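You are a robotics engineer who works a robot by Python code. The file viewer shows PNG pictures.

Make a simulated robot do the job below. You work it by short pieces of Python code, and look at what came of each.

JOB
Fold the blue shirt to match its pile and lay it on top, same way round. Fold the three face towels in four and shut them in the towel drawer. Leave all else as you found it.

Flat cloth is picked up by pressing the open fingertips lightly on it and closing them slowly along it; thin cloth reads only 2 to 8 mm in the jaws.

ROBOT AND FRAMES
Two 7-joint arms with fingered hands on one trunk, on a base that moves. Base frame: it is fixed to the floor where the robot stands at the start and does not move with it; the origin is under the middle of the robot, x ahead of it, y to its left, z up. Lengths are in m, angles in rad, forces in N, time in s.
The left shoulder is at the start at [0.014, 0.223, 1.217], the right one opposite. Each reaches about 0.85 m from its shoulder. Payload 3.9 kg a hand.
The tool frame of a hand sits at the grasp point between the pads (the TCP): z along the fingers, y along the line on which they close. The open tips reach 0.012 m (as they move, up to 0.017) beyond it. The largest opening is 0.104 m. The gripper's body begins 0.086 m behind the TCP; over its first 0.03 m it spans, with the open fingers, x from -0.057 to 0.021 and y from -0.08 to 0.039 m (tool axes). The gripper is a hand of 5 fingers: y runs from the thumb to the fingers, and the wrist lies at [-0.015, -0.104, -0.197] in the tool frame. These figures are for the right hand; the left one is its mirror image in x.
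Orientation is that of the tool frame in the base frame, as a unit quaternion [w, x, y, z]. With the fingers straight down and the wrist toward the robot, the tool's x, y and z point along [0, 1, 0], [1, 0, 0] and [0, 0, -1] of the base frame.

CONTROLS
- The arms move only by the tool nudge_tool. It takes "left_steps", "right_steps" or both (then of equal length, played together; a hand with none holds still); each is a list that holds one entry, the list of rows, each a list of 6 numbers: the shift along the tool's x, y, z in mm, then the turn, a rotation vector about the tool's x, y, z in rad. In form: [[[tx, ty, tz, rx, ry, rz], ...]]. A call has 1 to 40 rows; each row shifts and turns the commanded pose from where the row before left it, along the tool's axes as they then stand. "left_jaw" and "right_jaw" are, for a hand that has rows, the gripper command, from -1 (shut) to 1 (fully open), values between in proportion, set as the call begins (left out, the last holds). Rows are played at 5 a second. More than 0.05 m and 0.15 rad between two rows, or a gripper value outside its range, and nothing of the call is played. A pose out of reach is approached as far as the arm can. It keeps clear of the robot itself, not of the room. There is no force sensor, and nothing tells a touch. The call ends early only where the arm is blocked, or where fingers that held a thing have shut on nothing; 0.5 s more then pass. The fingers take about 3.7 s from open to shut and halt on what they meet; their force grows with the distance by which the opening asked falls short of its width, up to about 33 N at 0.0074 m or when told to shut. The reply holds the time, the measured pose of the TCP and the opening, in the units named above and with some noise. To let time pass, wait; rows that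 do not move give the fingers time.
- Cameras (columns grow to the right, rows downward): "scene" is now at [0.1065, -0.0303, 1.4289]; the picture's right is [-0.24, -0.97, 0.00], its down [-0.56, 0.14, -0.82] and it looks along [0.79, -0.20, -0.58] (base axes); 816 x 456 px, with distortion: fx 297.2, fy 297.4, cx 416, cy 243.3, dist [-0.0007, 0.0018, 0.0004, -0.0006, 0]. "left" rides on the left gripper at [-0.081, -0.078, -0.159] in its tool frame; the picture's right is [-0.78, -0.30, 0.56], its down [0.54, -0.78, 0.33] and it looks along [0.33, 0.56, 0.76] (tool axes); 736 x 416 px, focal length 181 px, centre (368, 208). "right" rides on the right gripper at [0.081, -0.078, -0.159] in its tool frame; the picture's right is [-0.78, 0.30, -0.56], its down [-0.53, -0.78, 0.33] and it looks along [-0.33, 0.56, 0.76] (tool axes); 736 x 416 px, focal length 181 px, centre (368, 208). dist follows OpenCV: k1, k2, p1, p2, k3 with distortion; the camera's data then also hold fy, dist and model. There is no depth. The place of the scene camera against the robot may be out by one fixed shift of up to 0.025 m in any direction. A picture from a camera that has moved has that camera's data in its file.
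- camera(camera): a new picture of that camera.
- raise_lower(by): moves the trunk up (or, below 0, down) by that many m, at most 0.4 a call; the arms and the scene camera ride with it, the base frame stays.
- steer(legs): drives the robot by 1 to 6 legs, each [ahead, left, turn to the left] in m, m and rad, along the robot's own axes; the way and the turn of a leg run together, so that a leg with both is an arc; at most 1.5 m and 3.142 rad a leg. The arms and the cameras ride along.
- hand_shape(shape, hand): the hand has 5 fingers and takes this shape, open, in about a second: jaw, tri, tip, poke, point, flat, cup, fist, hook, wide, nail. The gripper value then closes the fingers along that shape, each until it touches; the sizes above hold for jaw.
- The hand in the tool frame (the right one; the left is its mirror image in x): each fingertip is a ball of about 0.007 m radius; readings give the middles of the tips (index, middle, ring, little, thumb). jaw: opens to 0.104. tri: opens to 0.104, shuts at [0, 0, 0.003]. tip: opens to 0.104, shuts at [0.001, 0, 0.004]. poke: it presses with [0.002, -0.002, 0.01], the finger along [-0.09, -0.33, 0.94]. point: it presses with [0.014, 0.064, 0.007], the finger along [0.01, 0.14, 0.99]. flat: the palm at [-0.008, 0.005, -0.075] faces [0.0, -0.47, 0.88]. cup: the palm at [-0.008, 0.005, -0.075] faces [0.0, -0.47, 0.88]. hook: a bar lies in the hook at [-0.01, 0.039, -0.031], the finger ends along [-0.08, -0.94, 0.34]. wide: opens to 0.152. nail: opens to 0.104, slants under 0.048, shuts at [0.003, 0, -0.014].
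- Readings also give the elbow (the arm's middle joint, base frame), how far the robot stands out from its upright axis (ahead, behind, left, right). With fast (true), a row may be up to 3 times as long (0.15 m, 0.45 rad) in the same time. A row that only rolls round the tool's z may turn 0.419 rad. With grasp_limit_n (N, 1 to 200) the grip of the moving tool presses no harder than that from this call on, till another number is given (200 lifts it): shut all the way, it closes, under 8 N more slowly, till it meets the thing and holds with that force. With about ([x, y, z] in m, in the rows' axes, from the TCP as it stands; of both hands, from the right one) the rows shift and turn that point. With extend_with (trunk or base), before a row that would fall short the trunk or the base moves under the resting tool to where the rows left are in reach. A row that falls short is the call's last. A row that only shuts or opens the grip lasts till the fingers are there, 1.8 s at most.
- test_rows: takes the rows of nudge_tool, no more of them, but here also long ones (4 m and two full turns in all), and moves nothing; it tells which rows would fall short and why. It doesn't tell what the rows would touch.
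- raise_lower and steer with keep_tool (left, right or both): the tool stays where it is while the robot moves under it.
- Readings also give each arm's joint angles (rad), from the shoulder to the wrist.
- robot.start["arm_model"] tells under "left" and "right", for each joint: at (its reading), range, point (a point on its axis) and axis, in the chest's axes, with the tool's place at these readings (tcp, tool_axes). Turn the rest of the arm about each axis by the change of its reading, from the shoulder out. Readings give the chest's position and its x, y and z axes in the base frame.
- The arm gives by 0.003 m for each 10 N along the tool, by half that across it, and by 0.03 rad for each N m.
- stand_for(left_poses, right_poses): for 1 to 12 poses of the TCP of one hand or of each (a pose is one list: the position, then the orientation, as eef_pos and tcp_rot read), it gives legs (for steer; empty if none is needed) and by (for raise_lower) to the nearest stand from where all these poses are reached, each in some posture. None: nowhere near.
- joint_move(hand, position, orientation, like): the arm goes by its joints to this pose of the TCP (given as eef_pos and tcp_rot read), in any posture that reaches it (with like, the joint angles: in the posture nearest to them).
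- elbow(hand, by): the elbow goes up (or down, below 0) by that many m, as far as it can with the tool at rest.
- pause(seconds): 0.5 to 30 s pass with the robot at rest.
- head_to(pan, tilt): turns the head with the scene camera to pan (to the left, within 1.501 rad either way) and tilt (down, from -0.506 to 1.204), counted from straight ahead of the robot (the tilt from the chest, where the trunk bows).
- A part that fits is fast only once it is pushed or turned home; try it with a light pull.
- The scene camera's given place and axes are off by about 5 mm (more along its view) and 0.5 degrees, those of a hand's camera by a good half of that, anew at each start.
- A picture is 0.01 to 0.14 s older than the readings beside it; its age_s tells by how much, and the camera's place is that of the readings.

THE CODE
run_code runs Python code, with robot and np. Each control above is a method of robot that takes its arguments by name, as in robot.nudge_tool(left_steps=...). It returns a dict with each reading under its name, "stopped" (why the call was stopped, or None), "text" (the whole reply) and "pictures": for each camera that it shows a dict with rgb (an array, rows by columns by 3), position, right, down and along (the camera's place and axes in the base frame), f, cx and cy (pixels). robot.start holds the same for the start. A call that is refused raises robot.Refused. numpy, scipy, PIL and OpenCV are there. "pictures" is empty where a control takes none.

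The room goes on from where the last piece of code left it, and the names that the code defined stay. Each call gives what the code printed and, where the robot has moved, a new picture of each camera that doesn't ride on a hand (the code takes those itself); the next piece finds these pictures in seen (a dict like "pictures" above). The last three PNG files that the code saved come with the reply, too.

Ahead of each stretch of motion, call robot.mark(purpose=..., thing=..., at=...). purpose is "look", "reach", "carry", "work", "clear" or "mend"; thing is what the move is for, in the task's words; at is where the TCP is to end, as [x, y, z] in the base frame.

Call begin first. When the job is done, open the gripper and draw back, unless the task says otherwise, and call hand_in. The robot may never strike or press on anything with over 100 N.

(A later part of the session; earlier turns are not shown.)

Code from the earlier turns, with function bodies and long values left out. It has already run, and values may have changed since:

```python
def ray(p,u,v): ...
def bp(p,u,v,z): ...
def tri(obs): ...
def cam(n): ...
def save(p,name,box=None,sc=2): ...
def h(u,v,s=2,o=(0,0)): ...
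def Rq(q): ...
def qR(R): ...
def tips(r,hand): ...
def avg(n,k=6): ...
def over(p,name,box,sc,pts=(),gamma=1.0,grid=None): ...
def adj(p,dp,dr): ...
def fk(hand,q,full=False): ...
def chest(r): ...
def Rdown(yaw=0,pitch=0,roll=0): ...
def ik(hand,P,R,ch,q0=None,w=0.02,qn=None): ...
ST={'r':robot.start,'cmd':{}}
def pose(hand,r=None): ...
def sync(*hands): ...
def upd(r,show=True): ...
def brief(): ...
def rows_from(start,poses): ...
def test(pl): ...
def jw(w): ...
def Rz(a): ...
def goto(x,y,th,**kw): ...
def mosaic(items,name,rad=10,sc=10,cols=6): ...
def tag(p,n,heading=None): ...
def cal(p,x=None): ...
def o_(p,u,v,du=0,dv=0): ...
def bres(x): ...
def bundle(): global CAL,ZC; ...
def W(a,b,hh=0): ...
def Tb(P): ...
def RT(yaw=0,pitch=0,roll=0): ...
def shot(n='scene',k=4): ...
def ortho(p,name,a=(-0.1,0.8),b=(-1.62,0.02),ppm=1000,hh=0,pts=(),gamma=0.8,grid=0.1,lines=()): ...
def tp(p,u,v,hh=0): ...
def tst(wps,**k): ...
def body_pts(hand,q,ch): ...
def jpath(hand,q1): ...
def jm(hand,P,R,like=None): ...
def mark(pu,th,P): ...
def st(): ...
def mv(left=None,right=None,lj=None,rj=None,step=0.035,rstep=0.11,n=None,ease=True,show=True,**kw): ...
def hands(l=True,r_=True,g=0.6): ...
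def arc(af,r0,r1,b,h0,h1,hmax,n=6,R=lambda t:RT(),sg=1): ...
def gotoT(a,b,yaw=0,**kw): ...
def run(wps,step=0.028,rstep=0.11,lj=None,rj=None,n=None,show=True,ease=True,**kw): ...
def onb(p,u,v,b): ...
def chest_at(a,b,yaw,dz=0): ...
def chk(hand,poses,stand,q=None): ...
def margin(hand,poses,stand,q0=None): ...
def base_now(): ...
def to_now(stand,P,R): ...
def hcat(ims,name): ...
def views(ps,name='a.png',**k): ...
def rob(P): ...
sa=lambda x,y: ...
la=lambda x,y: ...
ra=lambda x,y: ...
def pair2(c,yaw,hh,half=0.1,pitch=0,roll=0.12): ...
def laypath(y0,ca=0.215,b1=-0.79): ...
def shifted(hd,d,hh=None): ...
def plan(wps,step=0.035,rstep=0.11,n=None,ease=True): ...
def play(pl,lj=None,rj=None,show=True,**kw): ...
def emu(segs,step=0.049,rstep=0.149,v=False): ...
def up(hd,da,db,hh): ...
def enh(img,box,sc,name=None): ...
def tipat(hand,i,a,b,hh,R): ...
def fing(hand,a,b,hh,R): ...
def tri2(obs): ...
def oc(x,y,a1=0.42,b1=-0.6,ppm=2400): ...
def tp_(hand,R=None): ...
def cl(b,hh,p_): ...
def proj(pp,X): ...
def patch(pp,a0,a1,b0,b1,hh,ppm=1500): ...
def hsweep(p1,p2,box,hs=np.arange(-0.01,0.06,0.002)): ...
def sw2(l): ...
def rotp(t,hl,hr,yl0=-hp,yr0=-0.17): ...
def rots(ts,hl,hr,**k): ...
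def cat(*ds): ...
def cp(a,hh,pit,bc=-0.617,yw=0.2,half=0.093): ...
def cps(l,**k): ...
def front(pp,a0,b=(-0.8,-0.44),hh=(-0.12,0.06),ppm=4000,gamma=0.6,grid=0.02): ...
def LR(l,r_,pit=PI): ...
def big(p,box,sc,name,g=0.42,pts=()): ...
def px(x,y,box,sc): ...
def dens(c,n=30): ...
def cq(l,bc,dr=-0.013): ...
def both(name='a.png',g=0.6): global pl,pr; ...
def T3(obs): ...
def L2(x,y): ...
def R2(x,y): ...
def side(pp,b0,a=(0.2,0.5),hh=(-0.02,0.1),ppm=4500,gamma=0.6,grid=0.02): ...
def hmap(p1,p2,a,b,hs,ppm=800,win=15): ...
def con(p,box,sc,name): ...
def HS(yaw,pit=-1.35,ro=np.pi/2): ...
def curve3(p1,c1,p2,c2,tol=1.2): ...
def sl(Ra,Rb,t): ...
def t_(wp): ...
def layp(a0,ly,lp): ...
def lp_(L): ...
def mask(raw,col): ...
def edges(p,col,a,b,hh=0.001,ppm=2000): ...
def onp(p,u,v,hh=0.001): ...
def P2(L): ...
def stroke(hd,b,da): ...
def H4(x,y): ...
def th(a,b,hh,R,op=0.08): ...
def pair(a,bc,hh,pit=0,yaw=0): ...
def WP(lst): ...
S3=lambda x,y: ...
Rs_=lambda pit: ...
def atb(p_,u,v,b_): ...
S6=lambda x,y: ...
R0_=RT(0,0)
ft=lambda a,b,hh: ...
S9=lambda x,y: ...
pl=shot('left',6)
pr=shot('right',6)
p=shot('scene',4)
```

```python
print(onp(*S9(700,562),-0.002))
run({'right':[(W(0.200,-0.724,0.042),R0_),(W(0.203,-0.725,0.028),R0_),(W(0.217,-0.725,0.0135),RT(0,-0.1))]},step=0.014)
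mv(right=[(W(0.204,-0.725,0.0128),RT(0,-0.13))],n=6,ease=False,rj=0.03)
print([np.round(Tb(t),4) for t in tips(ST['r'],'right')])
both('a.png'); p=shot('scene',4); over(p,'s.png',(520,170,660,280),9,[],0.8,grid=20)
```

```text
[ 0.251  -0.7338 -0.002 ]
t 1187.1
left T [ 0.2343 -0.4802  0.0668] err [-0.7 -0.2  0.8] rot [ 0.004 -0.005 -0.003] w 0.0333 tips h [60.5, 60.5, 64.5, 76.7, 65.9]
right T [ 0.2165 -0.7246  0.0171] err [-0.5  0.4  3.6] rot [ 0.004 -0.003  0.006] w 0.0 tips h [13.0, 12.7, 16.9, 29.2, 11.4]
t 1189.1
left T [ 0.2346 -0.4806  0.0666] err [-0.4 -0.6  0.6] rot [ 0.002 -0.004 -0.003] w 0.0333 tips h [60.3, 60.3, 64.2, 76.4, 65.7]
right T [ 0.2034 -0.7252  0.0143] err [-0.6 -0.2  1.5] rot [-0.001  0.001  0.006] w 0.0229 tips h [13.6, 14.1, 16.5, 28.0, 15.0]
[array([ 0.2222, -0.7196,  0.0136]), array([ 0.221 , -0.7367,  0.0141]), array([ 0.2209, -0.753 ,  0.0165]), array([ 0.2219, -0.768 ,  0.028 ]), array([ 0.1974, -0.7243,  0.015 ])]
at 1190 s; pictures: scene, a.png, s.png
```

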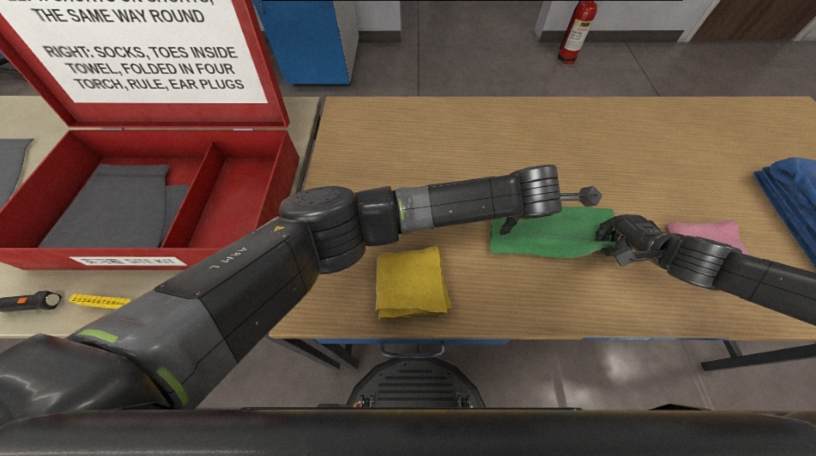

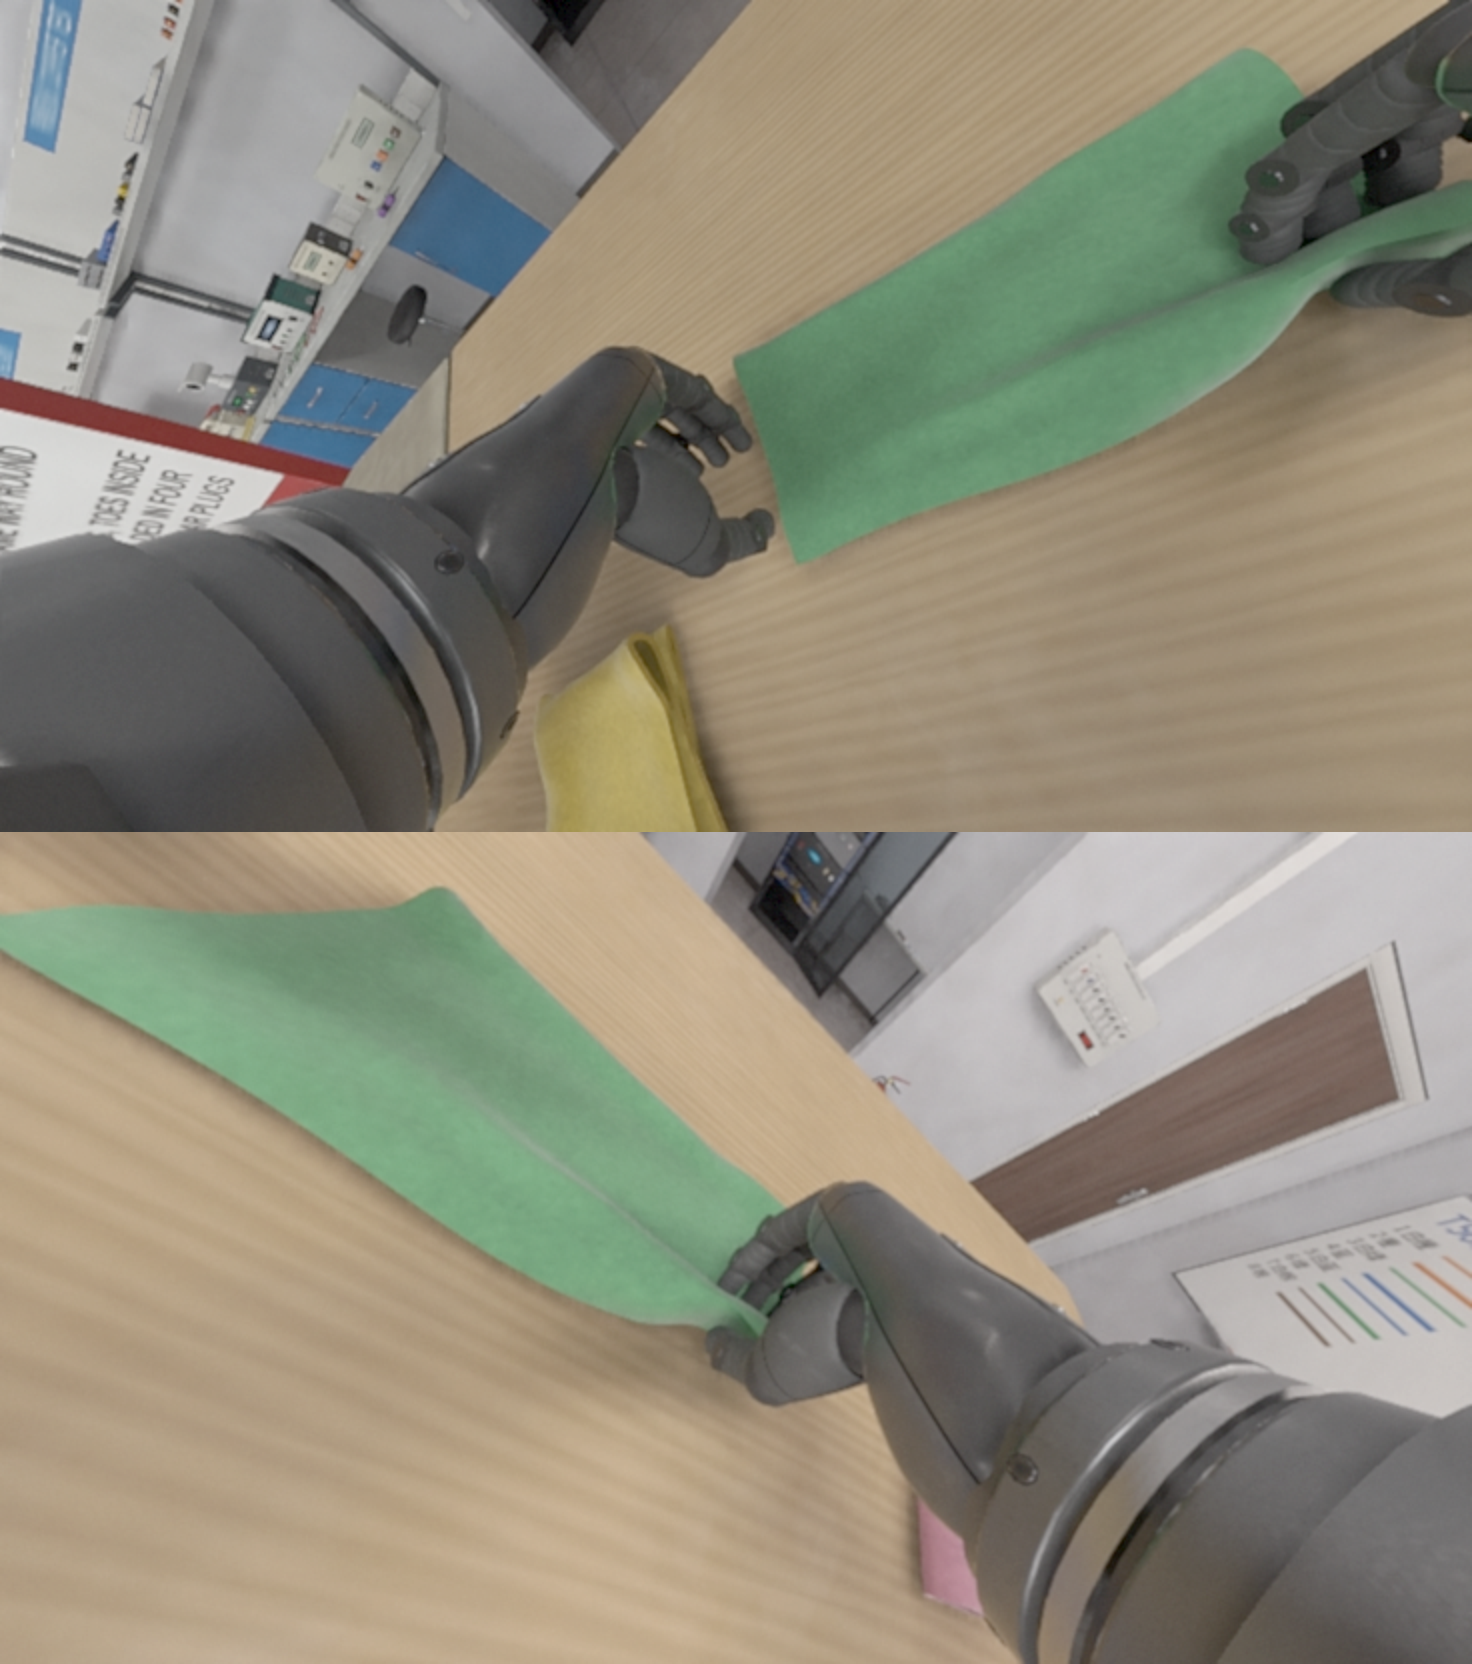

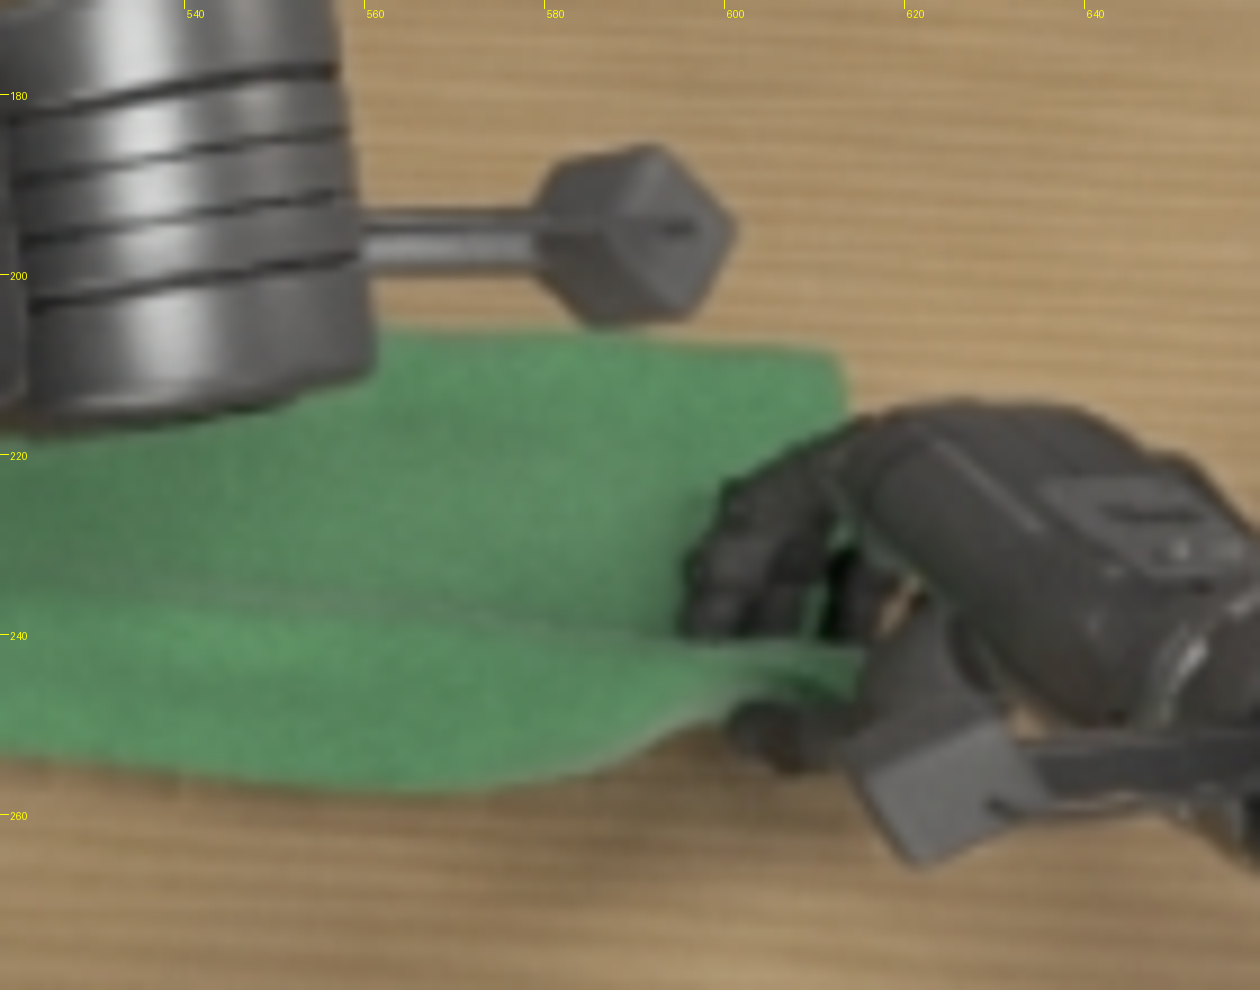

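```python
mark('clear','green face towel',W(0.2,-0.75,0.075))
mv(right=[(W(0.198,-0.725,0.022),RT(0,-0.08))],n=3,rj=0.044,show=False)
wp={'right':[(W(0.196,-0.728,0.055),RT(0.1,-0.05)),(W(0.19,-0.745,0.075),RT(0.7,-0.03))]}
print(t_({'right':wp['right']+[(W(0.19,-0.715,0.05),RT(1.4,-0.03)),(W(0.19,-0.715,0.01),RT(1.4,-0.03))]}))
run(wp)
both('a.png'); p=shot('scene',4); over(p,'s.png',(520,170,660,280),9,[],0.8,grid=20)
```

```text
(18, 'every row is in reach')
t 1192.9
left T [ 0.2346 -0.4807  0.0666] err [-0.4 -0.7  0.6] rot [ 0.002 -0.004 -0.003] w 0.0333 tips h [60.3, 60.3, 64.2, 76.4, 65.7]
right T [ 0.1897 -0.7452  0.0763] err [-0.3 -0.2  1.3] rot [ 0.004 -0.003  0.003] w 0.0434 tips h [73.7, 74.6, 76.5, 89.8, 72.3]
at 1193 s; pictures: scene, a.png, s.png
```

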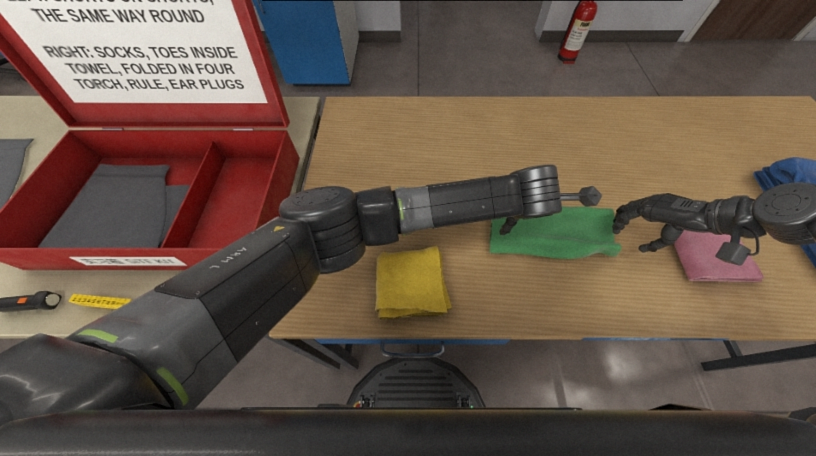

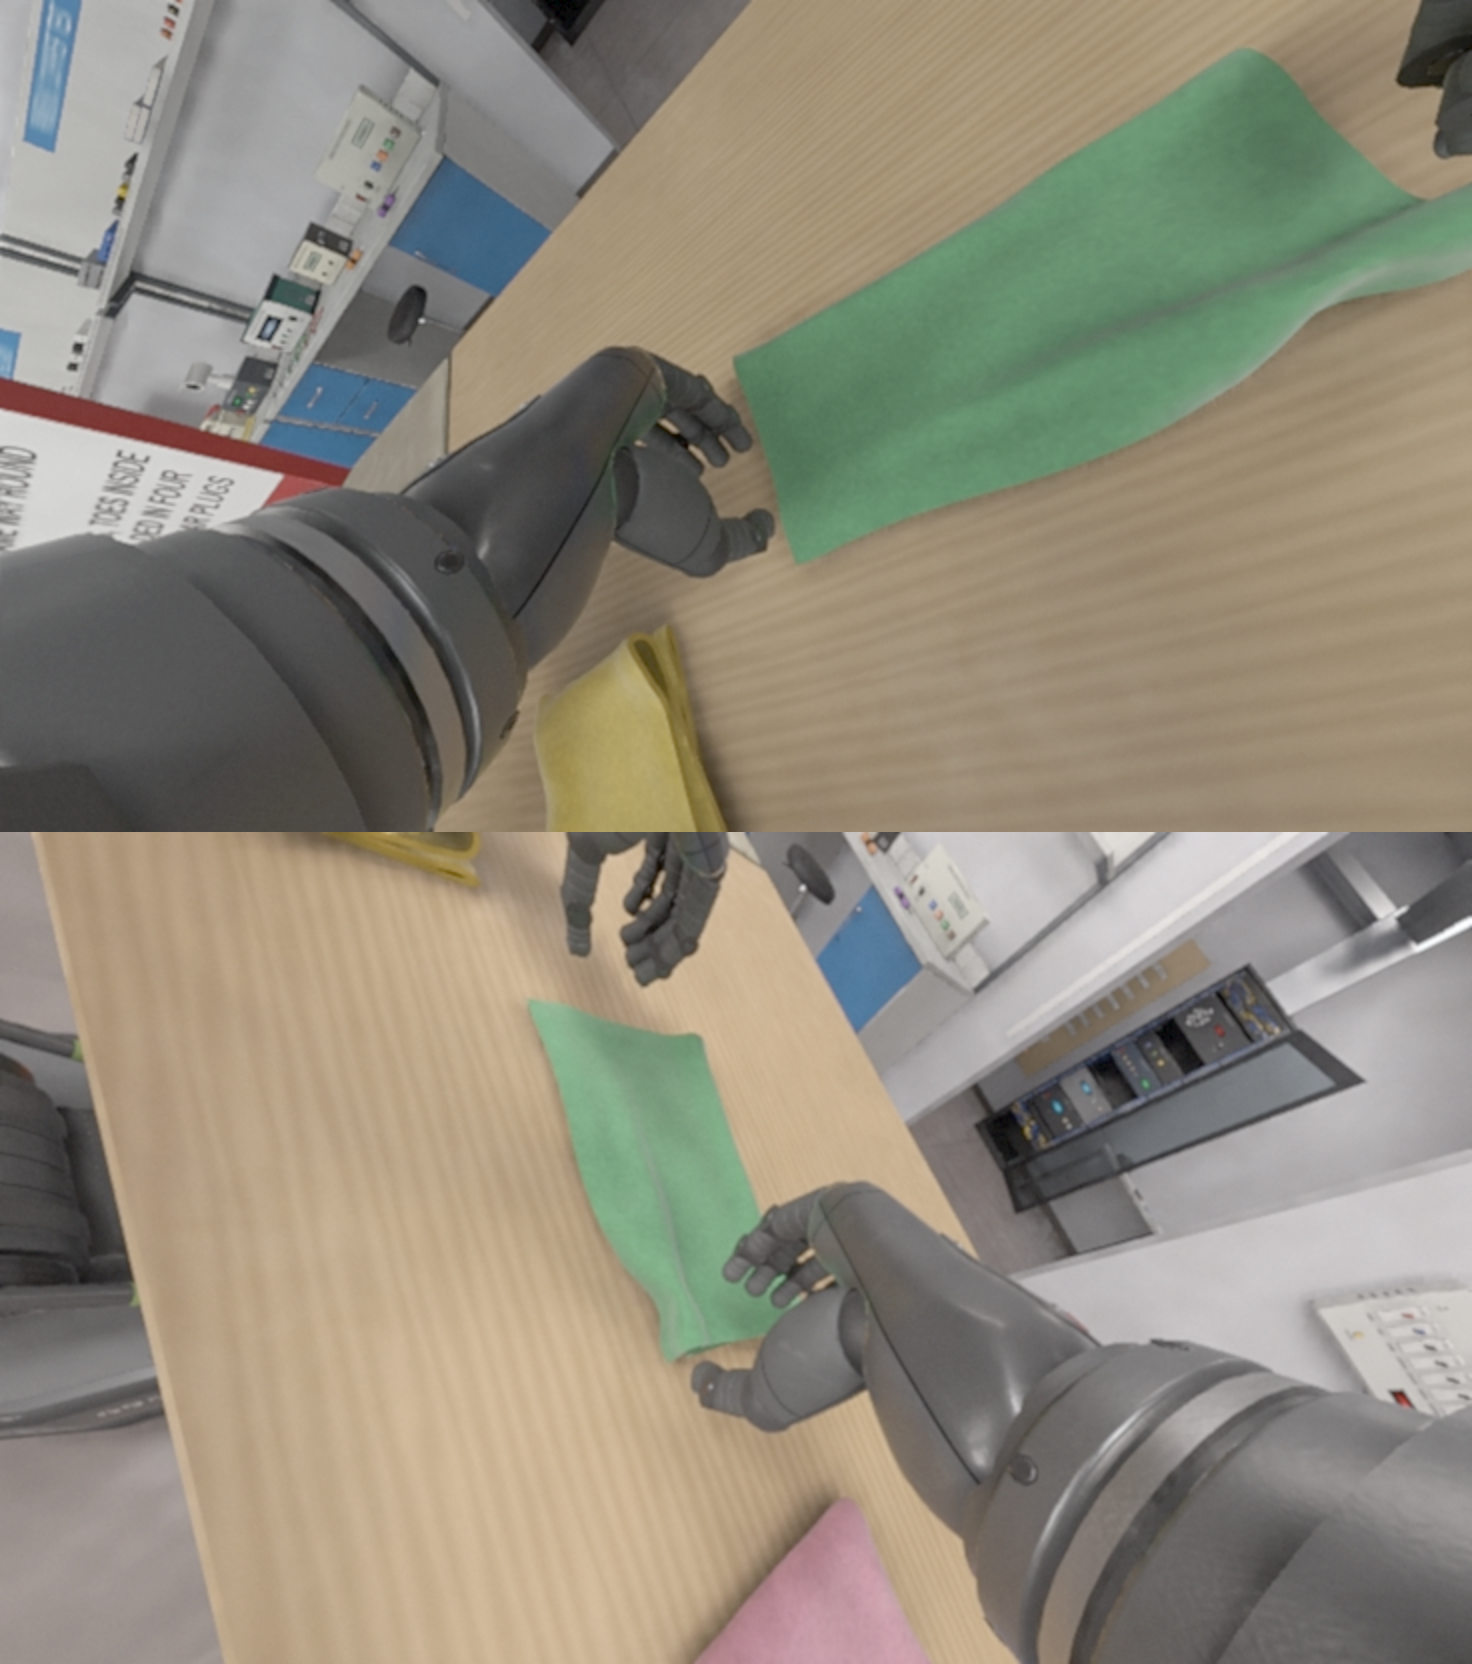

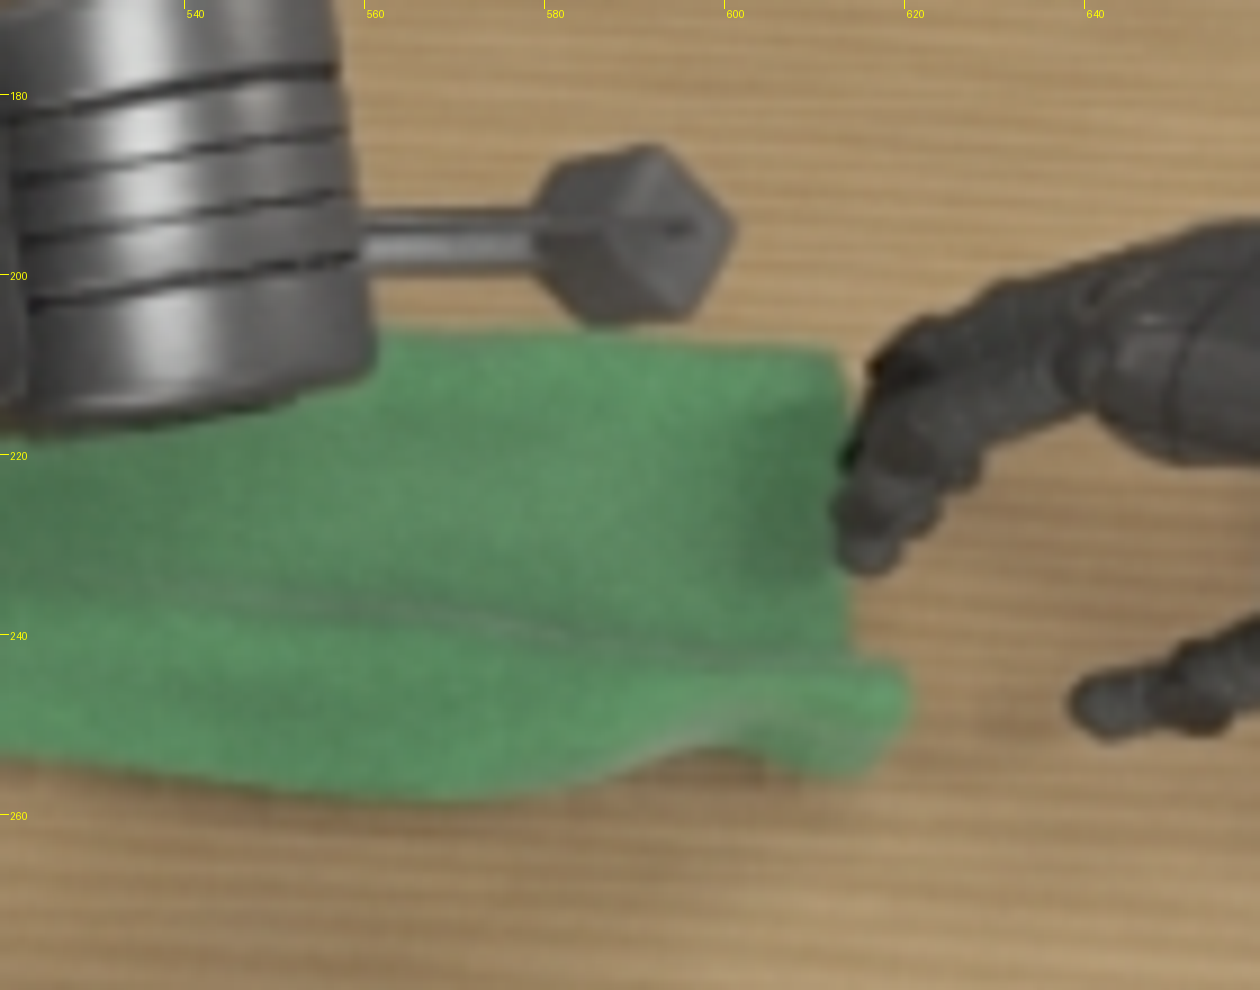

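```python
pr=shot('right',8); pl=shot('left',6); p=shot('scene',8)
over(pr,'r.png',(305,200,405,280),14,[],0.9,grid=10)
over(p,'s.png',(570,195,640,265),16,[],0.8,grid=10);
```

```text
at 1193 s; pictures: r.png, s.png
```

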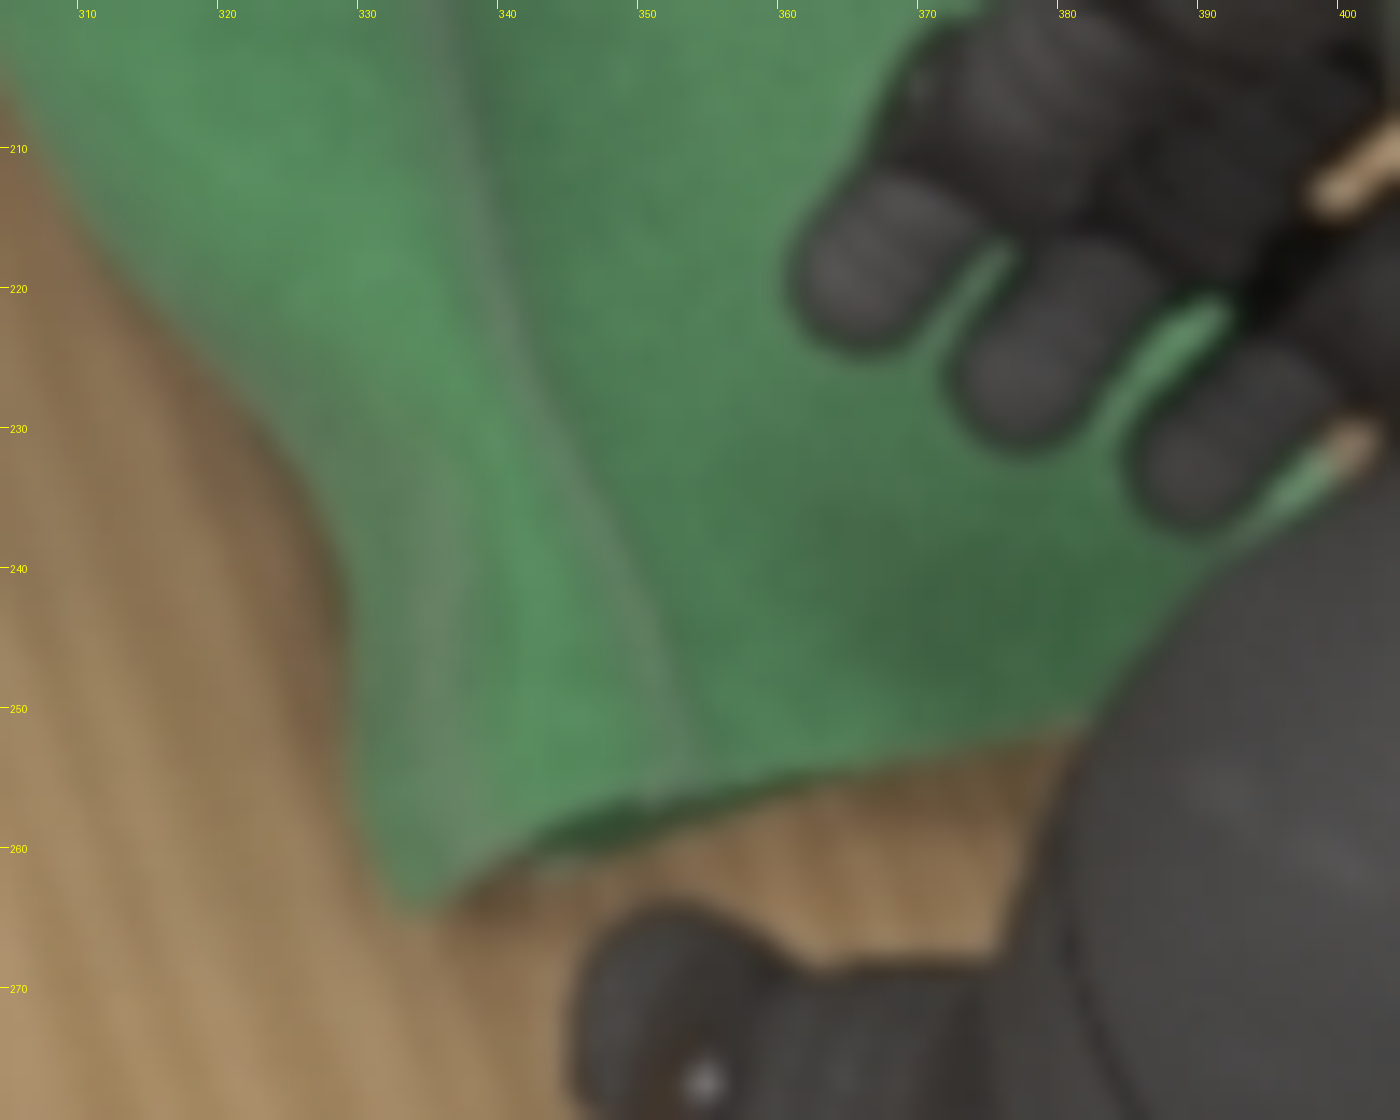

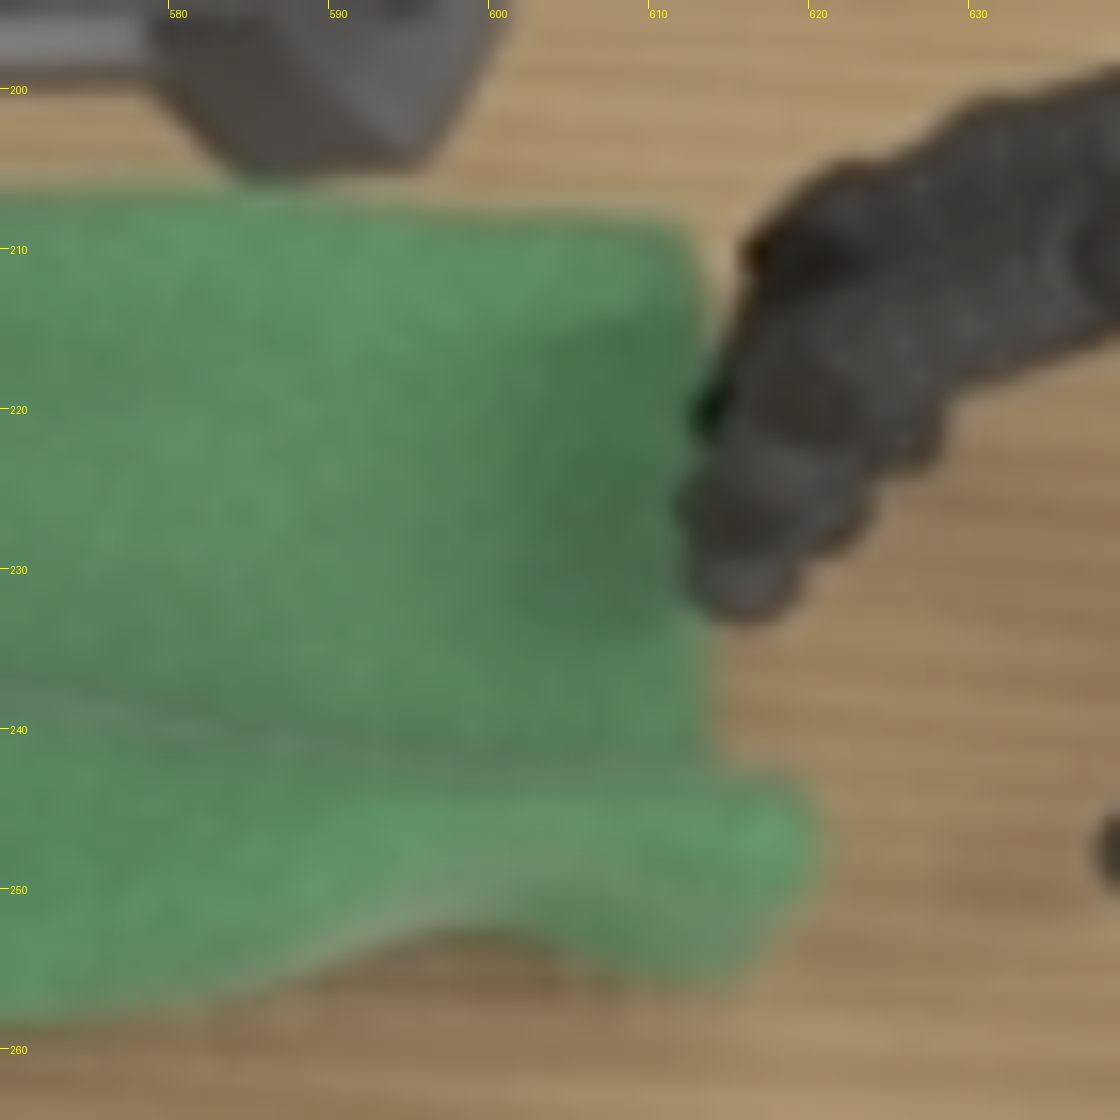

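```python
print('upper corner',T3([(pr,334,264.5),(p,614,256)]))
print('crest end',T3([(pr,343,259),(p,620.5,246.5)]))
print('far foot',T3([(pr,360,255),(p,614,241)]))
for hh in(0,0.01,0.02): print('lower corner',hh,onp(pr,343,261.5,hh))
print('foot',[onp(*q,-0.001).tolist() for q in [(pr,329,242),(pr,322,228),(pr,308,212),(p,598,252.5),(p,585,256.5),(p,570,258),(p,545,257)]])
print('fold',[onp(*q,0.01).tolist() for q in [(p,610,208),(p,580,206),L2(1245,50),L2(1000,205),L2(740,356)]], 'left corner',onp(*L2(799,562),-0.001))
```

```text
upper corner (array([ 0.187, -0.756, -0.005]), [[-0.2, 0.1], [-0.0, -0.2]])
crest end (array([ 0.19 , -0.753,  0.028]), [[2.9, -1.4], [0.1, 1.7]])
far foot (array([ 0.222, -0.76 ,  0.008]), [[-0.9, 0.3], [0.1, -0.6]])
lower corner 0 [ 0.1989 -0.7576  0.    ]
lower corner 0.01 [ 0.1936 -0.7567  0.01  ]
lower corner 0.02 [ 0.1883 -0.7558  0.02  ]
foot [[0.1915, -0.7258, -0.001], [0.1899, -0.7044, -0.001], [0.1801, -0.6774, -0.001], [0.1938, -0.7184, -0.001], [0.1833, -0.6851, -0.001], [0.1793, -0.6493, -0.001], [0.1818, -0.5918, -0.001]]
fold [[0.3138, -0.778, 0.01], [0.3199, -0.7045, 0.01], [0.3093, -0.7855, 0.01], [0.3191, -0.6776, 0.01], [0.347, -0.4932, 0.01]] left corner [ 0.193  -0.4647 -0.001 ]
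at 1193 s; pictures: none, as the robot has not moved
```

```python
Ri=RT(0.15,0.13); li=np.array(ST['r']['right_fingertips'][0]); print(li)
it=lambda a,b,hh,R=None:(W(a,b,hh)-(Ri if R is None else R)@li,Ri if R is None else R)
mark('mend','green face towel',it(0.152,-0.745,0.005)[0])
run({'right':[it(0.172,-0.745,0.055,RT(0.3,0.08)),it(0.171,-0.745,0.024),it(0.185,-0.745,0.014),it(0.192,-0.745,0.0048)]},step=0.016)
run({'right':[it(0.153,-0.745,0.0048)]},n=6)
both('a.png'); p=shot('scene',4); over(p,'s.png',(520,170,660,290),9,[],0.8,grid=20)
```

```text
[0.0064 0.0294 0.0036]
t 1195.1
left T [ 0.2344 -0.4804  0.0667] err [-0.6 -0.4  0.7] rot [ 0.002 -0.004 -0.003] w 0.0333 tips h [60.4, 60.4, 64.3, 76.5, 65.8]
right T [ 0.1643 -0.7561  0.0145] err [-0.3 -0.5  2.3] rot [ 0.002 -0.007  0.   ] w 0.0434 tips h [6.5, 8.2, 10.1, 22.9, 15.2]
t 1196.9
left T [ 0.2344 -0.4807  0.0667] err [-0.6 -0.7  0.7] rot [ 0.002 -0.004 -0.003] w 0.0333 tips h [60.4, 60.4, 64.3, 76.5, 65.8]
right T [ 0.1259 -0.7565  0.0139] err [ 0.3 -0.8  1.7] rot [ 0.002 -0.007 -0.003] w 0.0447 tips h [7.7, 7.6, 9.5, 22.3, 14.6]
at 1197 s; pictures: scene, a.png, s.png
```

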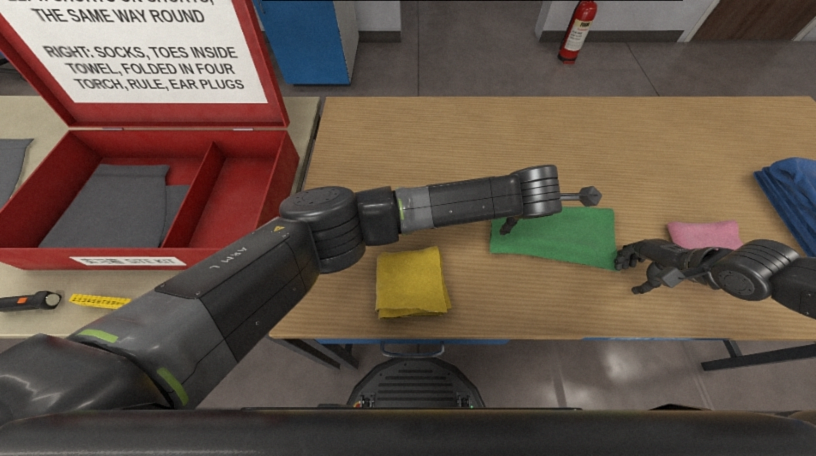

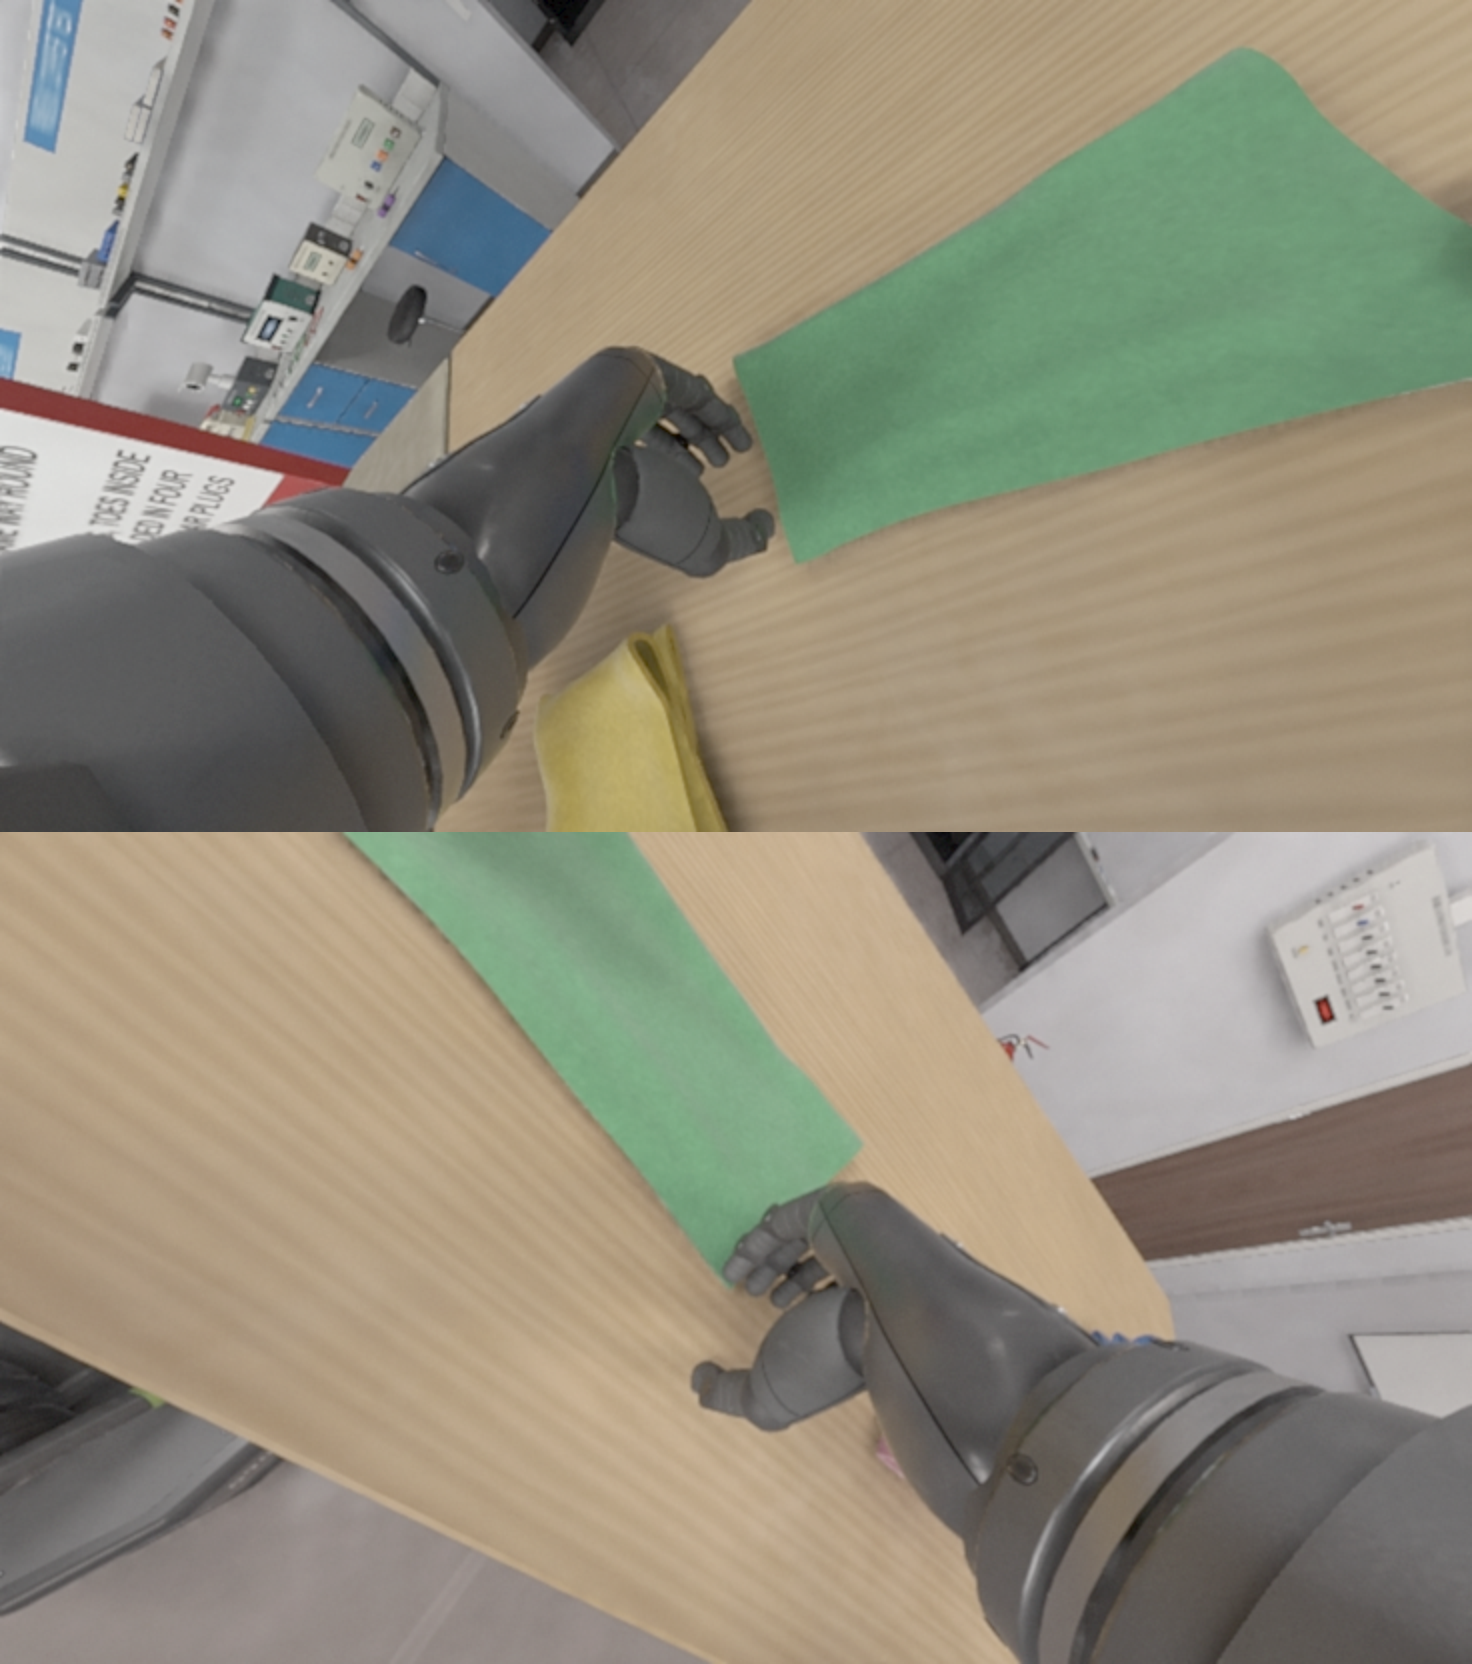

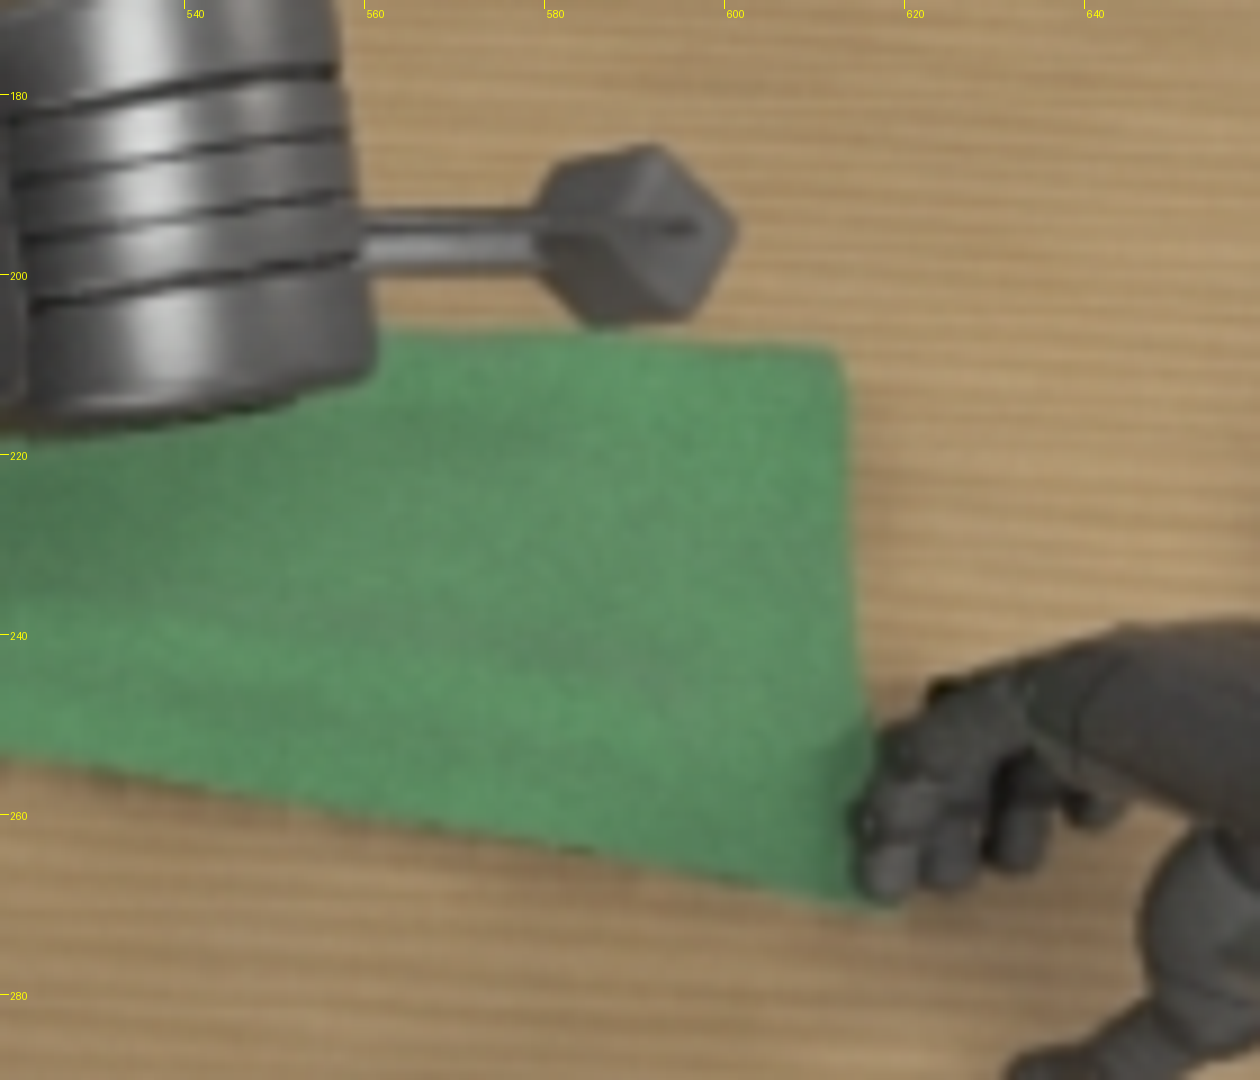

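```python
yw=1.0; Rd=RT(yw,-0.025); dv=np.array([np.cos(yw),np.sin(yw)])
mark('mend','green face towel',W(0.168,-0.724,0.035))
run({'right':[(W(0.127,-0.755,0.032),RT(0.2,0.1)),(W(0.15,-0.74,0.04),RT(0.65,0.03)),(W(0.168,-0.724,0.035),Rd)]},rj=0.04)
both('a.png'); p=shot('scene',4); over(p,'s.png',(520,170,660,290),9,[],0.8,grid=20)
print([np.round(Tb(t),4) for t in tips(ST['r'],'right')])
ortho(pr,'r.png',a=(0.10,0.34),b=(-0.82,-0.56),ppm=4000,hh=0.0,grid=0.02);
```

```text
t 1199.5
left T [ 0.2348 -0.4806  0.0666] err [-0.2 -0.6  0.6] rot [ 0.002 -0.004 -0.003] w 0.0333 tips h [60.3, 60.3, 64.2, 76.4, 65.7]
right T [ 0.1681 -0.7248  0.0364] err [ 0.1 -0.8  1.4] rot [-0.001 -0.004  0.004] w 0.0398 tips h [32.9, 33.3, 36.4, 49.3, 32.9]
[array([ 0.1775, -0.6983,  0.0329]), array([ 0.1924, -0.7072,  0.0333]), array([ 0.2065, -0.7162,  0.0364]), array([ 0.2202, -0.7217,  0.0493]), array([ 0.1526, -0.7482,  0.0329])]
at 1200 s; pictures: scene, a.png, s.png, r.png
```

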